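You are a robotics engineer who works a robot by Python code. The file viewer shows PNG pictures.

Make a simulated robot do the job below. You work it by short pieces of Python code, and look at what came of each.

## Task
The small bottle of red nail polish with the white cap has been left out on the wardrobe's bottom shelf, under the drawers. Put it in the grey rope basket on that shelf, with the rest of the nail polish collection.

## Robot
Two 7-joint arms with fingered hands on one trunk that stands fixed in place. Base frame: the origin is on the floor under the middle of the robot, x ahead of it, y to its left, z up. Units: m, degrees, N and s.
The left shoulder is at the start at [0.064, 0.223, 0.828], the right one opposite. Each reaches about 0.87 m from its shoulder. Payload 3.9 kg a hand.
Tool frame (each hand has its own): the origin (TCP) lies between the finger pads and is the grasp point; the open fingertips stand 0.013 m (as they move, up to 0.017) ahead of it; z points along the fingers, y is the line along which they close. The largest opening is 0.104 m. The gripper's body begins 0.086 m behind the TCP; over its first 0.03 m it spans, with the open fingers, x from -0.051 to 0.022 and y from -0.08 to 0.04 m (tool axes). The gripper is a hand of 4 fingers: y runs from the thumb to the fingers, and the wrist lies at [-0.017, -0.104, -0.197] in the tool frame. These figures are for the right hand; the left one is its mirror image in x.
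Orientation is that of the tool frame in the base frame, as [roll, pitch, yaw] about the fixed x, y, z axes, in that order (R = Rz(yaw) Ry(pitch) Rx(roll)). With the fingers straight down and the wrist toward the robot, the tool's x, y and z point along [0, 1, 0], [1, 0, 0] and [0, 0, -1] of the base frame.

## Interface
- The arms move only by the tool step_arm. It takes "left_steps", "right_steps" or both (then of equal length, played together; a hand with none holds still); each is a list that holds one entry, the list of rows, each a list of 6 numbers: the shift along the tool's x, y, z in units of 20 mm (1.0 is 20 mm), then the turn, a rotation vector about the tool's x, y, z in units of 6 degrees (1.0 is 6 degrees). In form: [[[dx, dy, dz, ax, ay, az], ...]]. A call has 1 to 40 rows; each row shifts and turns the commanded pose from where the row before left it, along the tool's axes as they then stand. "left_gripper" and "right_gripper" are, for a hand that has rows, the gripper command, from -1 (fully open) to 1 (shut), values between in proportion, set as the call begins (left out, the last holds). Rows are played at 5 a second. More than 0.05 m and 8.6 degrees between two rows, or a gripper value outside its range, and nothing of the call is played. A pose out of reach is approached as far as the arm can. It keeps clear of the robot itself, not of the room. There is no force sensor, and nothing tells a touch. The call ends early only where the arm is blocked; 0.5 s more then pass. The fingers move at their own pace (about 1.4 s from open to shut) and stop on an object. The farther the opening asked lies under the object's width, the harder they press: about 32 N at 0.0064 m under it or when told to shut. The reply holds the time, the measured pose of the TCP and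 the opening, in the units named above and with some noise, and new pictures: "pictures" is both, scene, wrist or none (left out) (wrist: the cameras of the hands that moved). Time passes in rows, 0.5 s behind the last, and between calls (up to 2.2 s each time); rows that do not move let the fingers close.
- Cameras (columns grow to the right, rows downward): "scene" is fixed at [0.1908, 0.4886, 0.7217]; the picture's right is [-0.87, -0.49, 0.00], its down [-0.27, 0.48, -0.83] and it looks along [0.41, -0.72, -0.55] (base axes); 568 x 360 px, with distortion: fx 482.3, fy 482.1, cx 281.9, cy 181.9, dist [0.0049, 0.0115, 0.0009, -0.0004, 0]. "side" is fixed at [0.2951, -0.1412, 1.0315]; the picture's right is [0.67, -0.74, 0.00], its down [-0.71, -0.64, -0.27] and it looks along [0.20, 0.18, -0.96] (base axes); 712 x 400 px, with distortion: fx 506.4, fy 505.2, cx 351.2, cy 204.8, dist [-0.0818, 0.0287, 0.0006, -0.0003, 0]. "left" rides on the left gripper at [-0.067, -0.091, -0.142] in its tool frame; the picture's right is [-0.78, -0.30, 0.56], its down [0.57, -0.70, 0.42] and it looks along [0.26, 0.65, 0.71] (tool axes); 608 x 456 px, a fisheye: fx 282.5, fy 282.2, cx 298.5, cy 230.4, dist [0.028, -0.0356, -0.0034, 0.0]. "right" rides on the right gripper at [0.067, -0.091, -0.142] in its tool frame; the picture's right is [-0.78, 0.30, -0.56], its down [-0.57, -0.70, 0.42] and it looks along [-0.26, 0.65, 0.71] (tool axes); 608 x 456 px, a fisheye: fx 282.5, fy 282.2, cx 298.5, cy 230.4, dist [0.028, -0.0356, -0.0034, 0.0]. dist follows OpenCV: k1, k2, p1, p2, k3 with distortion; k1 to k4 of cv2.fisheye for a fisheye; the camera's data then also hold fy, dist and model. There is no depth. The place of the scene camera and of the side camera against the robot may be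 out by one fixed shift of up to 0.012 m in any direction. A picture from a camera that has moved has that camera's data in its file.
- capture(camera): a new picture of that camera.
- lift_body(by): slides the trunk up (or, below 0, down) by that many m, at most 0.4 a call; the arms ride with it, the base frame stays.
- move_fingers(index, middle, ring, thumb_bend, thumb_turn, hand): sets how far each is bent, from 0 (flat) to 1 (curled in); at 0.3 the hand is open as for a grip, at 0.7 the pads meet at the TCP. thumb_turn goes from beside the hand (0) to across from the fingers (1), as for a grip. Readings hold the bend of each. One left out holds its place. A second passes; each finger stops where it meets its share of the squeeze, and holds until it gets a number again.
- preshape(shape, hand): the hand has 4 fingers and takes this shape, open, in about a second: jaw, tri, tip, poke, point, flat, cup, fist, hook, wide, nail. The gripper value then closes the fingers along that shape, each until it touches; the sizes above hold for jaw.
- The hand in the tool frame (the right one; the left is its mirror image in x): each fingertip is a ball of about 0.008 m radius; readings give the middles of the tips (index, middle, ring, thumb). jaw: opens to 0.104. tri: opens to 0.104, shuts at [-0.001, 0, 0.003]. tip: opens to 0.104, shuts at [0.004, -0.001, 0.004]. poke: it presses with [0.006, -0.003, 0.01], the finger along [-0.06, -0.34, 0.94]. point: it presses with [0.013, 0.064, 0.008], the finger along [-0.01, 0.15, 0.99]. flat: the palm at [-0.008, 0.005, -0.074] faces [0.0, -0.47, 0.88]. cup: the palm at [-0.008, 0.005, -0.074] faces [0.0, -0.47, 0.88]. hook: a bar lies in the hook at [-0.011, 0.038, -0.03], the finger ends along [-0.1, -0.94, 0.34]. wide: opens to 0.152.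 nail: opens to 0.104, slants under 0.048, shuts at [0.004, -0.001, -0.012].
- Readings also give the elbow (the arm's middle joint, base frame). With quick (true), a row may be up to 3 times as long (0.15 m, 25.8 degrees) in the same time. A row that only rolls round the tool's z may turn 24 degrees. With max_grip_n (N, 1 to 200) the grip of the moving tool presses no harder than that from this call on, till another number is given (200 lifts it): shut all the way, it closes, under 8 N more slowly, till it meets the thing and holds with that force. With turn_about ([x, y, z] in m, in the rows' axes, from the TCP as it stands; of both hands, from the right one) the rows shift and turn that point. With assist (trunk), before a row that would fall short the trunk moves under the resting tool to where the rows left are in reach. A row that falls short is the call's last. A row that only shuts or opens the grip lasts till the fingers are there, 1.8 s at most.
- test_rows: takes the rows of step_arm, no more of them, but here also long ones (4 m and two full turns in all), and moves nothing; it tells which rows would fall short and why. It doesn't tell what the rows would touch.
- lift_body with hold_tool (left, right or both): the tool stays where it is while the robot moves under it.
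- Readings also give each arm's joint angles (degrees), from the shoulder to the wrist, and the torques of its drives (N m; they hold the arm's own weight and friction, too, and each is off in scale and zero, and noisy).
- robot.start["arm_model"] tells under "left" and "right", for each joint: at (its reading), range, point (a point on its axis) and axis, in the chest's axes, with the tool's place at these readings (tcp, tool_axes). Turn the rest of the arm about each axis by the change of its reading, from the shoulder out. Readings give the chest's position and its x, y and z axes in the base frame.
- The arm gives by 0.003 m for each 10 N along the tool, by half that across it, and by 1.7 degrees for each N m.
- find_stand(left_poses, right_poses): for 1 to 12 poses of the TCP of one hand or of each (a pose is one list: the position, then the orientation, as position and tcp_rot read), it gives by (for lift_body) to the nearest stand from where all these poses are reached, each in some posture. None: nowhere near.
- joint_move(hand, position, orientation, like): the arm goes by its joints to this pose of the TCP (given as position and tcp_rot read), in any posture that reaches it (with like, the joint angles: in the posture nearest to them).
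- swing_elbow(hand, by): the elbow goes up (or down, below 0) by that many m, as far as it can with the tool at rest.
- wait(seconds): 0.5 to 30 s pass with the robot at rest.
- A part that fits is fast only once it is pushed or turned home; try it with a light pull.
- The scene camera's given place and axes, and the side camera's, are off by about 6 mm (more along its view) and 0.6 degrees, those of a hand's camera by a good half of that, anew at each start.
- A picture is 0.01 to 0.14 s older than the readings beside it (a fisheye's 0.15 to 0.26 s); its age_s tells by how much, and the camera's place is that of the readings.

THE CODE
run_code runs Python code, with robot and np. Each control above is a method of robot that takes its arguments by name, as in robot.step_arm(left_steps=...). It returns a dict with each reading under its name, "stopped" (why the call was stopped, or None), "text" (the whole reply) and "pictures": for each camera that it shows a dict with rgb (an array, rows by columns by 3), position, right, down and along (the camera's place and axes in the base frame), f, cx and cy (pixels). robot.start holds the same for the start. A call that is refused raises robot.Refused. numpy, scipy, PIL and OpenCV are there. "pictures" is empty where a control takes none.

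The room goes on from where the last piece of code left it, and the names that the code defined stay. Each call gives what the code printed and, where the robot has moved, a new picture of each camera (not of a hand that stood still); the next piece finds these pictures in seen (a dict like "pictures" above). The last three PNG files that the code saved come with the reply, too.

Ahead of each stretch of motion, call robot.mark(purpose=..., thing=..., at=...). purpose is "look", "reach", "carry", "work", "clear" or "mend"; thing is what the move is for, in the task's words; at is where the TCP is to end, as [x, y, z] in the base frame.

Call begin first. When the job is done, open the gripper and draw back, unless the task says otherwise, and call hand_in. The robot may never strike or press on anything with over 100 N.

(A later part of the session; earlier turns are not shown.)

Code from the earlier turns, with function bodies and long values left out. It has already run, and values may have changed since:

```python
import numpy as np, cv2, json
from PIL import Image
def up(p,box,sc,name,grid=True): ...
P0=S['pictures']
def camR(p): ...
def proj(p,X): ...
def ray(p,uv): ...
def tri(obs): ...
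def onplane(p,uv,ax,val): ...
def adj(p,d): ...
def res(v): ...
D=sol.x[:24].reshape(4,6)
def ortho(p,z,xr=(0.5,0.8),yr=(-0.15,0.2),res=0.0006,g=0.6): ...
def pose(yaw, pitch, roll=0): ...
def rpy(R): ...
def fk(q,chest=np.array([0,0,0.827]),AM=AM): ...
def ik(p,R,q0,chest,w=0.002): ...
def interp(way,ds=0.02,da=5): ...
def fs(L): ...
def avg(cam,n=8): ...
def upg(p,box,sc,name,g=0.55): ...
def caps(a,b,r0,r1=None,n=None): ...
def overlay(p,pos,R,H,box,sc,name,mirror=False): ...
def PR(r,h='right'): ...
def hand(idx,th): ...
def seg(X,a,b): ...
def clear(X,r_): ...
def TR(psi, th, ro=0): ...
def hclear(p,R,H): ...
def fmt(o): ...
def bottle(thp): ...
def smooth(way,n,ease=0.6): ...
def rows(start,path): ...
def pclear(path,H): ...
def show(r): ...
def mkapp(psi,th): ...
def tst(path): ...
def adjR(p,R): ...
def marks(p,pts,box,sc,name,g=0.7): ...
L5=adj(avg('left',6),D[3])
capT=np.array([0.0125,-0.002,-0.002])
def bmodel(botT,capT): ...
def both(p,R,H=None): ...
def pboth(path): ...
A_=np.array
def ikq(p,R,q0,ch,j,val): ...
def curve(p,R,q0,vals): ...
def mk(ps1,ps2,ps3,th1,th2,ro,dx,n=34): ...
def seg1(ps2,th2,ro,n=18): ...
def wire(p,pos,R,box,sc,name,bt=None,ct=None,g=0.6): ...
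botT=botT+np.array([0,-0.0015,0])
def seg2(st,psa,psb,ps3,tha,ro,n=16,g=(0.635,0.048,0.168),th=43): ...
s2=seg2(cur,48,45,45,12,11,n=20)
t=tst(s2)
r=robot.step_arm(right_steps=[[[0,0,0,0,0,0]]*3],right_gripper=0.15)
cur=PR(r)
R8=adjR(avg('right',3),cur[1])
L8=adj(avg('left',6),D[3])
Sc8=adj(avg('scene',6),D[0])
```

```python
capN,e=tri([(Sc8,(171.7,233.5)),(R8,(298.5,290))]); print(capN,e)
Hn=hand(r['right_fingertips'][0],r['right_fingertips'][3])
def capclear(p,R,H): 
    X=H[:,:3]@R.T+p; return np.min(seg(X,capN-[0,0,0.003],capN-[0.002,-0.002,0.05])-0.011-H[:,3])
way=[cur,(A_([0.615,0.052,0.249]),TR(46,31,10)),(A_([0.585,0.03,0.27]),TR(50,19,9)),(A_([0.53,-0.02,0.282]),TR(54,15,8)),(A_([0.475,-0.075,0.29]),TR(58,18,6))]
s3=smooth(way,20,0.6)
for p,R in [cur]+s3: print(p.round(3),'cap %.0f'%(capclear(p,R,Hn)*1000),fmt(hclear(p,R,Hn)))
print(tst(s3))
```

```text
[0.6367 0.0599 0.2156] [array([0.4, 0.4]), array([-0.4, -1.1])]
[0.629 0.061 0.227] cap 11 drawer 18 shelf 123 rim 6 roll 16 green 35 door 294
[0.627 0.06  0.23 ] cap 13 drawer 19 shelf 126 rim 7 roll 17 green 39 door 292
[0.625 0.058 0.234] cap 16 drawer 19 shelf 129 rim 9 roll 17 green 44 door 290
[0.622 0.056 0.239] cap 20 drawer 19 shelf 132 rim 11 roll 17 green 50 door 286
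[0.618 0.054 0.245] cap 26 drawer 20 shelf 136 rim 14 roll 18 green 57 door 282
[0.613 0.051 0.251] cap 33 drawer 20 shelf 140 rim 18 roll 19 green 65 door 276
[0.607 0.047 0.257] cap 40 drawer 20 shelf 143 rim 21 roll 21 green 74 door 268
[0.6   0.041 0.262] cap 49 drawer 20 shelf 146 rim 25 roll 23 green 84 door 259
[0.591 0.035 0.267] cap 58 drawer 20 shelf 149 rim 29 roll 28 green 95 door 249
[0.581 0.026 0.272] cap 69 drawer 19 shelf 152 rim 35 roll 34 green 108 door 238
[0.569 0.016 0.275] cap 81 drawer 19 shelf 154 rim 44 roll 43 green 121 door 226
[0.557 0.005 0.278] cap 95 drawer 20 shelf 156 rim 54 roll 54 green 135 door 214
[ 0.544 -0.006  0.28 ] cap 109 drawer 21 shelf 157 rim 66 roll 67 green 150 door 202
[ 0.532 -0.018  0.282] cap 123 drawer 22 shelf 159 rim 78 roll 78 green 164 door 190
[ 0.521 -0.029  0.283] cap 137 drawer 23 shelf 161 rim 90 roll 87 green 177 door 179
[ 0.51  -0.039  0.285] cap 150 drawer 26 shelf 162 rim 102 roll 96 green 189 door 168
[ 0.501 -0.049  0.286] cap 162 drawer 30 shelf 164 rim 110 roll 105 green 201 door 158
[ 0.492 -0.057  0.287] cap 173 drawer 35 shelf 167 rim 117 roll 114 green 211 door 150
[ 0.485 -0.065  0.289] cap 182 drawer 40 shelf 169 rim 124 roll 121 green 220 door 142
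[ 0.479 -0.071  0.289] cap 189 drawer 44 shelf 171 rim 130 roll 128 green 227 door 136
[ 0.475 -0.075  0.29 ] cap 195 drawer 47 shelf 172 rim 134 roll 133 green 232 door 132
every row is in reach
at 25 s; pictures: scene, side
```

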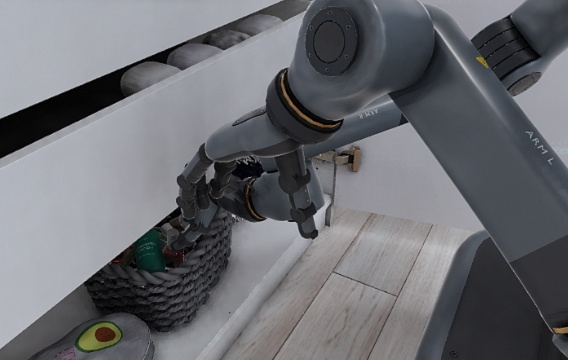

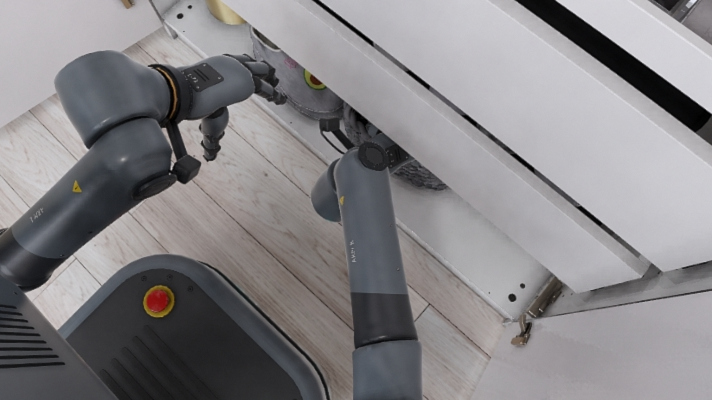

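```python
def sim(q,path,ch,pr=True):
    for i,(p,R) in enumerate(path):
        q,e=ik(p,R,q,ch); J=fk(q,ch)[2]
        if pr and (i%3==2 or i==len(path)-1): print('  ',p.round(3),np.round(q),J[3].round(3),'elbow-door %.3f'%(J[3][1]-(-0.335-(0.51-J[3][0])*0.23)))
    return q
ch=np.array(r['chest position'])
print('dive, replayed'); sim(np.array([0.3,-4.9,-29.9,71.4,35.3,21.6,40.4]),s2,ch)
qn=np.array(r['right_joint angles'])
print('out A'); sim(qn,s3,ch)
way=[cur,(A_([0.615,0.054,0.249]),TR(46,31,10)),(A_([0.585,0.042,0.27]),TR(48,19,9)),(A_([0.535,0.02,0.282]),TR(50,16,8)),(A_([0.485,-0.005,0.288]),TR(50,18,8))]
s3b=smooth(way,18,0.6); print('out B',pclear(s3b,Hn),tst(s3b)); sim(qn,s3b,ch)
```

```text
dive, replayed
   [0.592 0.044 0.281] [  1.  -9. -26.  70.  35.  20.  36.] [ 0.099 -0.165  0.433] elbow-door 0.264
   [0.604 0.05  0.274] [  2. -15. -21.  67.  34.  19.  29.] [ 0.105 -0.139  0.44 ] elbow-door 0.290
   [0.615 0.054 0.265] [  2. -22. -12.  68.  39.  12.  11.] [ 0.106 -0.108  0.451] elbow-door 0.320
   [0.622 0.056 0.254] [  5. -11. -16.  74. 113.  15. -55.] [ 0.122 -0.157  0.437] elbow-door 0.267
   [0.626 0.058 0.242] [  9.  -7. -20.  73. 129.  24. -67.] [ 0.143 -0.173  0.439] elbow-door 0.247
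   [0.629 0.06  0.232] [ 12.  -7. -21.  70. 134.  29. -74.] [ 0.157 -0.174  0.442] elbow-door 0.242
   [0.63  0.061 0.228] [ 14.  -7. -21.  69. 136.  31. -76.] [ 0.163 -0.173  0.444] elbow-door 0.242
out A
   [0.622 0.056 0.239] [ 27.  13. -52.  73. 142.  44. -40.] [ 0.225 -0.253  0.469] elbow-door 0.148
   [0.607 0.047 0.257] [ 21.  16. -52.  79. 129.  41. -26.] [ 0.2   -0.272  0.458] elbow-door 0.134
   [0.581 0.026 0.272] [ 15.  22. -53.  86. 116.  37. -12.] [ 0.17  -0.302  0.454] elbow-door 0.111
   [ 0.544 -0.006  0.28 ] [ 10.  29. -53.  95. 110.  36.  -4.] [ 0.138 -0.342  0.459] elbow-door 0.079
   [ 0.51  -0.039  0.285] [  5.  38. -53. 104. 111.  35.  -3.] [ 0.113 -0.38   0.476] elbow-door 0.046
   [ 0.485 -0.065  0.289] [  2.  45. -52. 110. 113.  33.  -3.] [ 0.096 -0.409  0.494] elbow-door 0.021
   [ 0.475 -0.075  0.29 ] [  0.  47. -52. 112. 113.  33.  -3.] [ 0.09  -0.419  0.503] elbow-door 0.012
out B drawer 18 shelf 126 rim 7 roll 17 green 39 door 230 every row is in reach
   [0.622 0.057 0.239] [ 27.  13. -52.  73. 142.  44. -40.] [ 0.226 -0.252  0.469] elbow-door 0.149
   [0.609 0.051 0.256] [ 22.  15. -52.  78. 129.  42. -27.] [ 0.202 -0.266  0.459] elbow-door 0.140
   [0.582 0.041 0.271] [ 16.  18. -54.  85. 117.  41. -13.] [ 0.174 -0.286  0.451] elbow-door 0.126
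   [0.542 0.023 0.281] [ 11.  24. -55.  94. 113.  41. -10.] [ 0.143 -0.317  0.451] elbow-door 0.102
   [0.507 0.006 0.286] [  6.  30. -55. 102. 115.  43. -12.] [ 0.118 -0.344  0.456] elbow-door 0.081
   [ 0.485 -0.005  0.288] [  3.  33. -56. 107. 115.  44. -14.] [ 0.102 -0.359  0.461] elbow-door 0.070
at 25 s; pictures: scene, side
```

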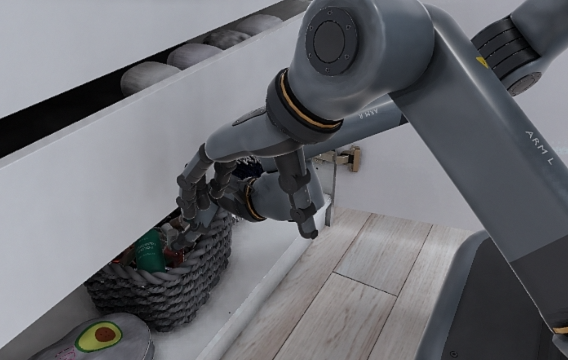

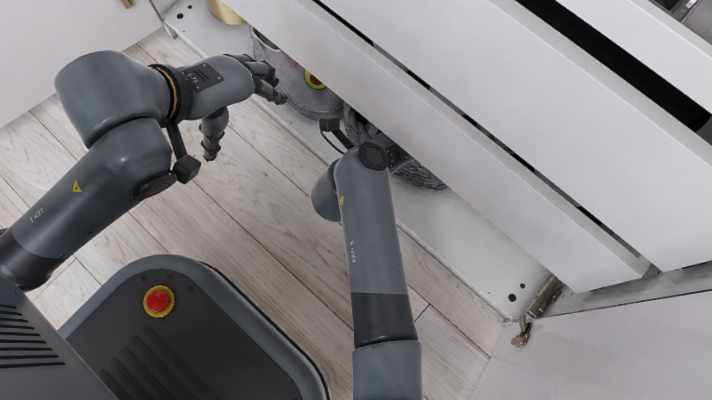

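```python
def outp(ps,xe,ye,th=17,n=16):
    return smooth([cur,(A_([0.615,0.057,0.249]),TR(45+(ps-45)*0.2,31,10)),(A_([0.585,0.052,0.27]),TR(45+(ps-45)*0.5,19,9)),(A_([0.545,(0.052+ye)/2,0.28]),TR(45+(ps-45)*0.8,16,8)),(A_([xe,ye,0.285]),TR(ps,th,8))],n,0.6)
for a in ((45,0.505,0.045),(36,0.505,0.045),(28,0.51,0.04),(36,0.51,0.07)):
    s=outp(*a); print(a,pclear(s,Hn),'cap %.0f'%(1000*min(capclear(p,R,Hn) for p,R in s)),tst(s)[:120]); sim(qn,s,ch)
```

```text
(45, 0.505, 0.045) drawer 19 shelf 126 rim 7 roll 17 green 39 door 278 cap 13 every row is in reach
   [0.622 0.059 0.239] [ 27.  12. -52.  72. 142.  45. -40.] [ 0.226 -0.249  0.469] elbow-door 0.151
   [0.608 0.056 0.256] [ 22.  14. -52.  77. 129.  44. -26.] [ 0.202 -0.259  0.458] elbow-door 0.146
   [0.581 0.052 0.271] [ 17.  15. -55.  83. 116.  45. -13.] [ 0.176 -0.271  0.448] elbow-door 0.141
   [0.542 0.048 0.28 ] [ 12.  18. -57.  91. 113.  48. -12.] [ 0.148 -0.287  0.443] elbow-door 0.131
   [0.511 0.046 0.284] [  8.  21. -58.  97. 113.  50. -15.] [ 0.128 -0.301  0.442] elbow-door 0.122
   [0.505 0.045 0.285] [  7.  21. -58.  98. 113.  51. -15.] [ 0.124 -0.303  0.442] elbow-door 0.121
(36, 0.505, 0.045) drawer 19 shelf 126 rim 7 roll 17 green 39 door 285 cap 13 every row is in reach
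   [0.622 0.059 0.239] [ 27.  12. -52.  72. 141.  46. -39.] [ 0.225 -0.247  0.468] elbow-door 0.154
   [0.608 0.055 0.257] [ 22.  12. -53.  77. 127.  47. -25.] [ 0.201 -0.253  0.456] elbow-door 0.153
   [0.58  0.051 0.272] [ 17.  13. -55.  82. 116.  51. -13.] [ 0.175 -0.258  0.446] elbow-door 0.154
   [0.541 0.048 0.281] [ 11.  14. -57.  88. 112.  57. -12.] [ 0.147 -0.266  0.438] elbow-door 0.152
   [0.511 0.046 0.284] [  8.  16. -59.  94. 111.  60. -15.] [ 0.126 -0.274  0.435] elbow-door 0.149
   [0.505 0.045 0.285] [  7.  16. -59.  95. 111.  61. -15.] [ 0.122 -0.276  0.435] elbow-door 0.148
(28, 0.51, 0.04) drawer 19 shelf 126 rim 7 roll 17 green 39 door 288 cap 13 every row is in reach
   [0.622 0.059 0.239] [ 27.  11. -52.  72. 141.  47. -39.] [ 0.225 -0.244  0.468] elbow-door 0.156
   [0.607 0.055 0.257] [ 22.  11. -53.  76. 127.  49. -25.] [ 0.201 -0.247  0.456] elbow-door 0.159
   [0.58  0.051 0.272] [ 17.  10. -55.  80. 115.  56. -13.] [ 0.176 -0.245  0.445] elbow-door 0.167
   [0.544 0.046 0.28 ] [ 12.  10. -57.  85. 111.  63. -12.] [ 0.149 -0.247  0.437] elbow-door 0.171
   [0.516 0.041 0.284] [  8.  11. -59.  90. 110.  68. -14.] [ 0.129 -0.251  0.432] elbow-door 0.172
   [0.51  0.04  0.285] [  7.  11. -59.  91. 109.  69. -15.] [ 0.125 -0.252  0.432] elbow-door 0.172
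(36, 0.51, 0.07) drawer 19 shelf 126 rim 7 roll 17 green 38 door 284 cap 13 every row is in reach
   [0.622 0.059 0.239] [ 27.  12. -52.  72. 141.  46. -39.] [ 0.226 -0.246  0.468] elbow-door 0.154
   [0.608 0.055 0.256] [ 22.  13. -53.  77. 128.  47. -26.] [ 0.202 -0.254  0.457] elbow-door 0.152
   [0.581 0.052 0.271] [ 17.  13. -55.  81. 116.  51. -13.] [ 0.176 -0.257  0.446] elbow-door 0.155
   [0.544 0.061 0.28 ] [ 12.  12. -57.  86. 112.  57. -12.] [ 0.152 -0.255  0.438] elbow-door 0.162
   [0.516 0.069 0.284] [  9.  12. -59.  90. 111.  61. -15.] [ 0.134 -0.254  0.434] elbow-door 0.167
   [0.51  0.07  0.285] [  9.  12. -60.  91. 110.  62. -15.] [ 0.131 -0.254  0.433] elbow-door 0.169
at 25 s; pictures: scene, side
```

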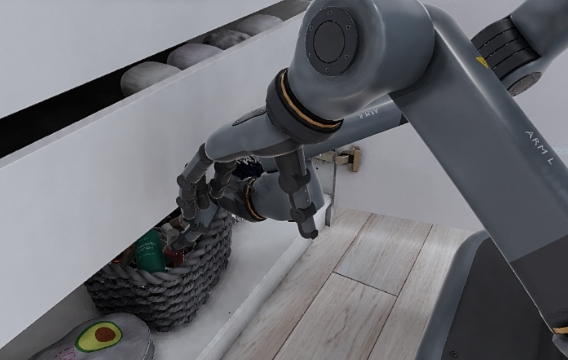

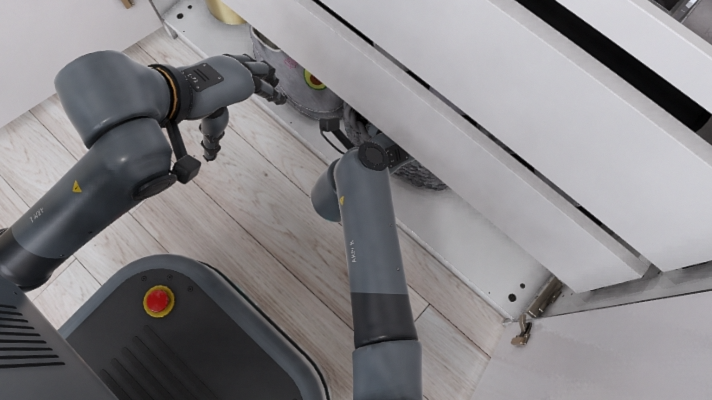

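```python
s=outp(36,0.495,0.05,n=17); Hw=hand([0.012,0.058,0.002],[0,-0.06,0.001])
k=8
print(pclear(s[:k],Hn),'|',pclear(s[k-1:],Hw)); t=tst(s); print(t)
if t.startswith('every'):
    robot.mark(purpose="clear",thing="grey rope basket",at=[0.495,0.05,0.285])
    r=robot.step_arm(right_steps=rows(cur,s[:k])); show(r); cur=PR(r)
    ok=r['stopped'] is None and r['right_elbow'][1]>-0.285 and min(hclear(p,R,Hw)['drawer'] for p,R in s[k-1:])>0.01
    if ok:
        r=robot.step_arm(right_steps=rows(cur,s[k:]),right_gripper=-1); show(r); cur=PR(r)
```

```text
drawer 19 shelf 126 rim 7 roll 17 green 38 door 285 | drawer 20 shelf 148 rim 29 roll 41 green 93 door 285
every row is in reach
{'stopped': None, 'time': 27.2, 'right_position': [0.5946, 0.0524, 0.2661], 'right_tcp_rot': [156.4, -67.0, 66.0], 'right_finger_gap': 0.0439, 'right_shape': 'tip', 'right_bend': [0.53, 0.93, 0.95, 0.53, 1.0], 'right_fingertips': [[0.0091, 0.0288, 0.0037], [-0.011, -0.0047, -0.0462], [-0.0307, -0.0073, -0.0542], [0.0, -0.0308, 0.0022]], 'right_joint angles': [18.4, 11.9, -53.3, 79.2, 118.3, 48.7, -17.2], 'right_joint torques': [7.27, -2.57, 3.29, 8.6, -1.24, 0.18, 0.05], 'right_elbow': [0.181, -0.2512, 0.4501], "right joints allow a turn about the tool's z of": [60.0, -360.0], 'chest position': [-0.0002, 0.0006, 0.716]}
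{'stopped': None, 'time': 29.3, 'right_position': [0.4936, 0.0511, 0.2845], 'right_tcp_rot': [156.8, -71.8, 60.6], 'right_finger_gap': 0.0981, 'right_shape': 'tip', 'right_bend': [0.33, 0.93, 0.95, 0.3, 0.97], 'right_fingertips': [[0.0123, 0.0579, 0.0025], [-0.011, -0.0047, -0.0462], [-0.0307, -0.0073, -0.0542], [0.0, -0.0596, 0.0007]], 'right_joint angles': [3.9, 14.5, -58.4, 95.6, 108.3, 59.6, -15.7], 'right_joint torques': [4.02, -2.92, 1.6, 9.32, -1.39, 0.03, 0.07], 'right_elbow': [0.1078, -0.2691, 0.4339], "right joints allow a turn about the tool's z of": [70.0, -360.0], 'chest position': [-0.0003, 0.0005, 0.716]}
at 29 s; pictures: scene, right, side
```

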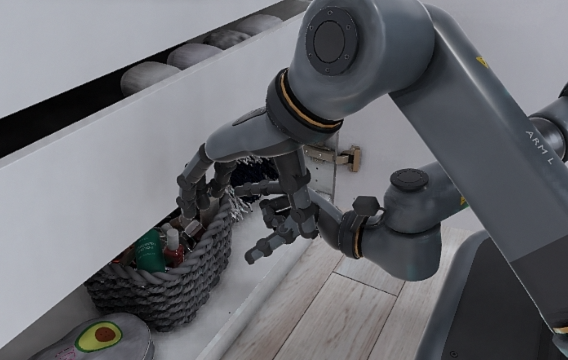

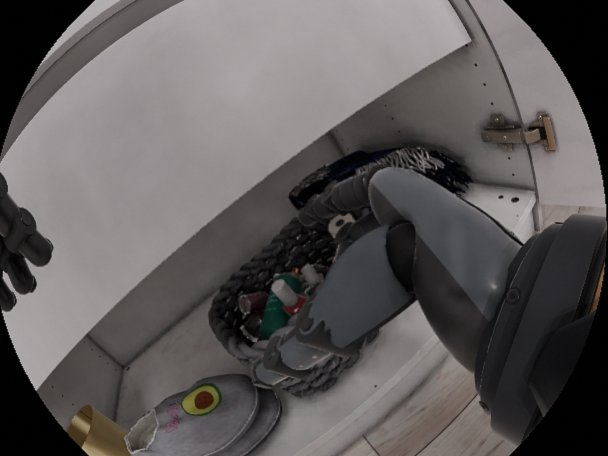

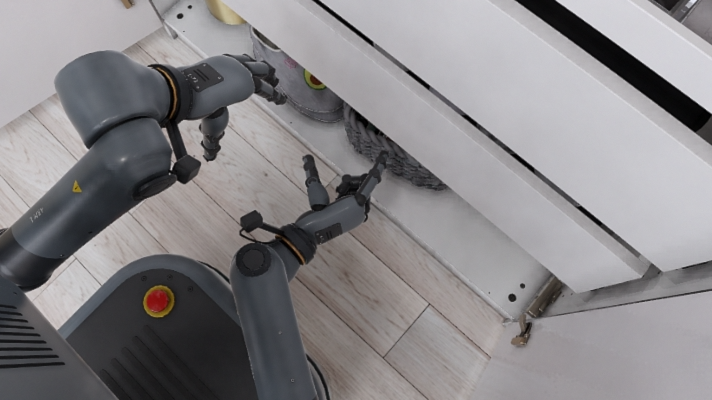

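```python
R9=adjR(avg('right',3),cur[1]); L9=adj(avg('left',6),D[3]); Sc9=adj(avg('scene',6),D[0])
def side_by(p,q,box,sc,name):
    upg(p,box,sc,name,0.6); a=np.array(Image.open(name)); upg(q,box,sc,name,0.6); b=np.array(Image.open(name)); Image.fromarray(np.hstack([a,b])).save(name)
side_by(P0['scene'],Sc9,(80,175,245,340),4,'a.png'); side_by(L5,L9,(300,100,465,265),4,'b.png'); upg(R9,(210,220,370,380),5,'c.png',0.6)
print(tri([(Sc9,(171.7,233.5)),(R9,(279,286))]))
```

```text
(array([0.6367, 0.0605, 0.2165]), [array([0. , 0.1]), array([-0.1, -0.2])])
at 29 s; pictures: a.png, b.png, c.png
```

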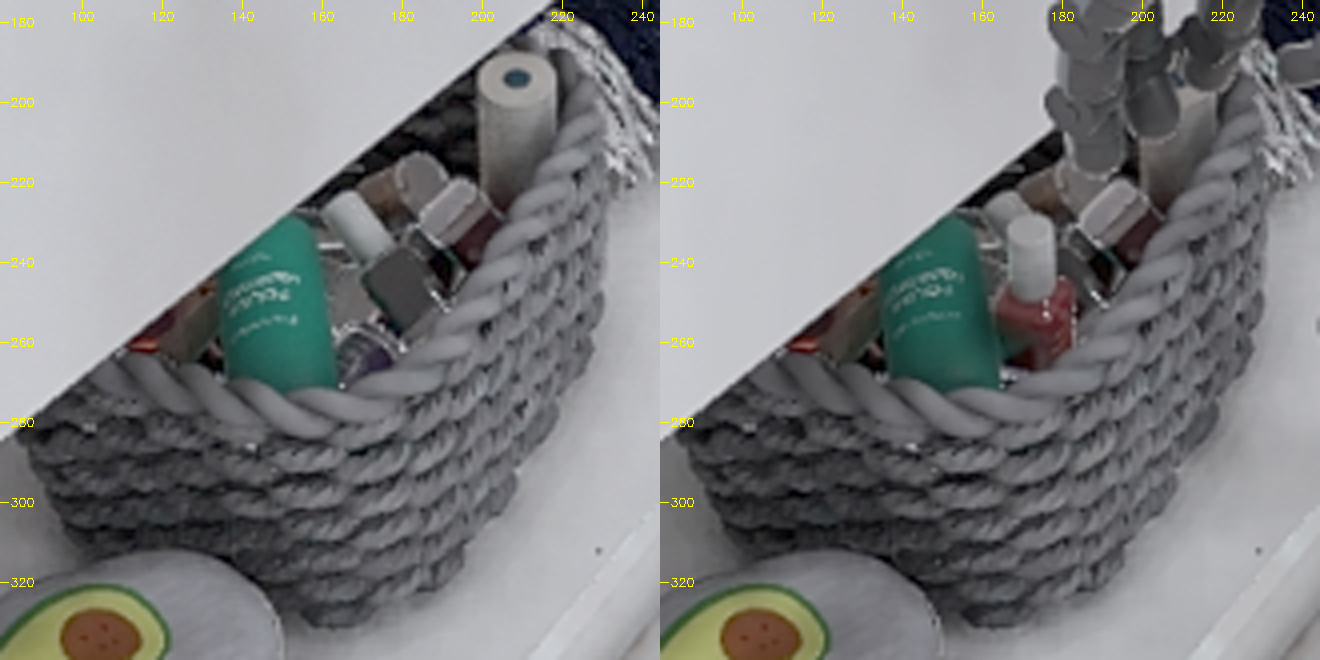

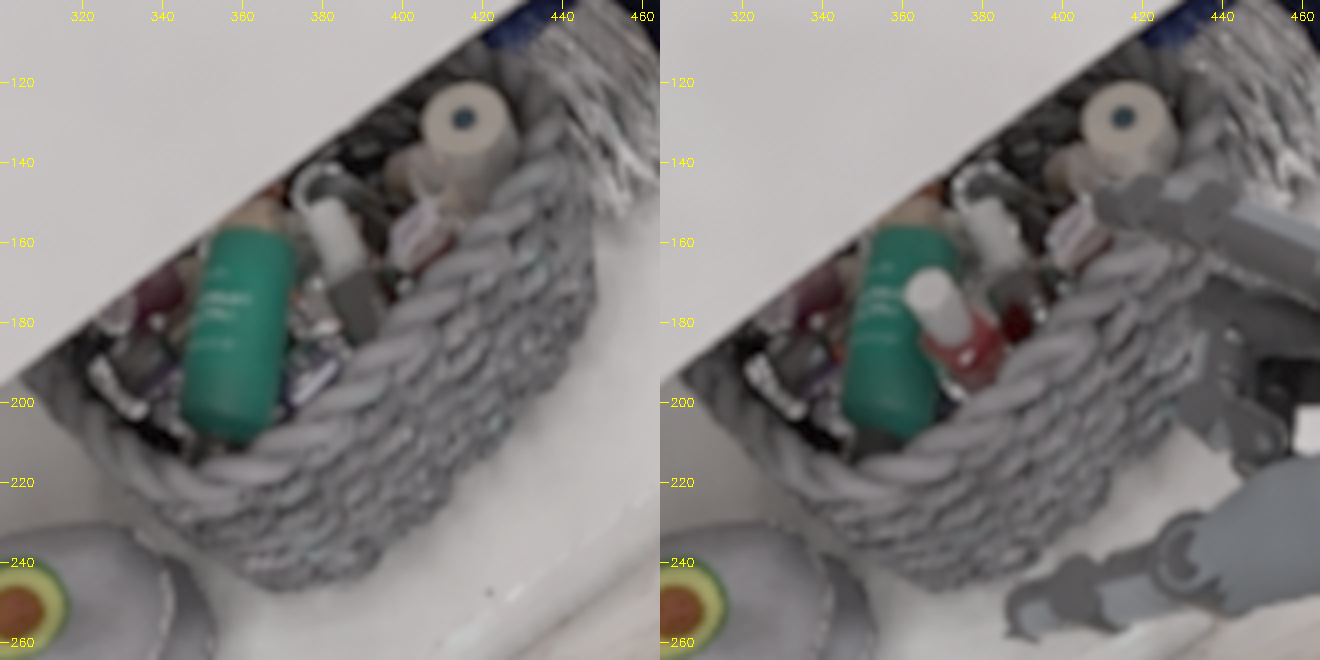

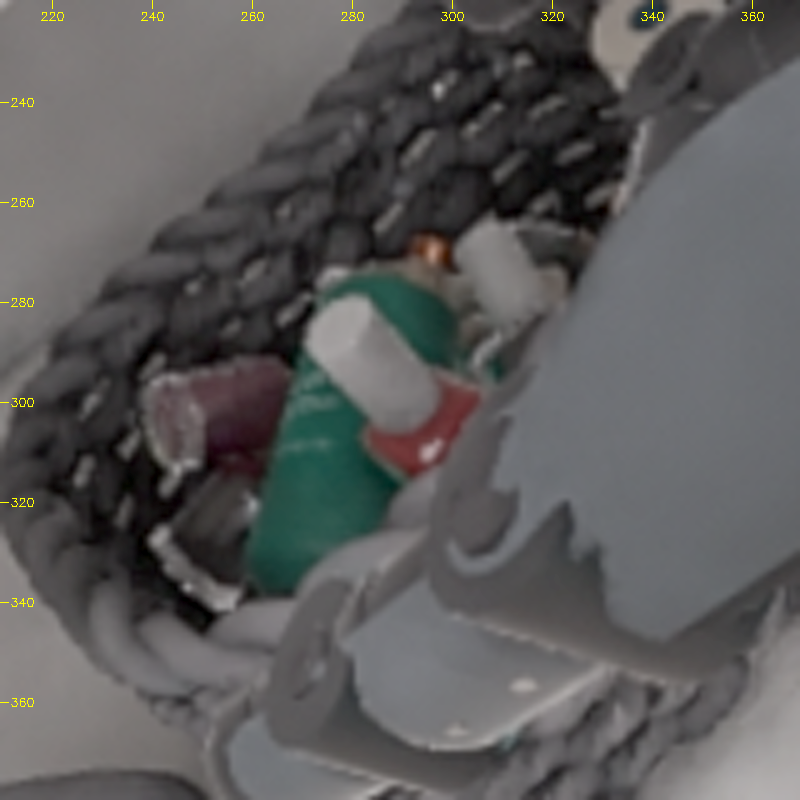

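Request:
hand_in()

```text
Handed in.
```

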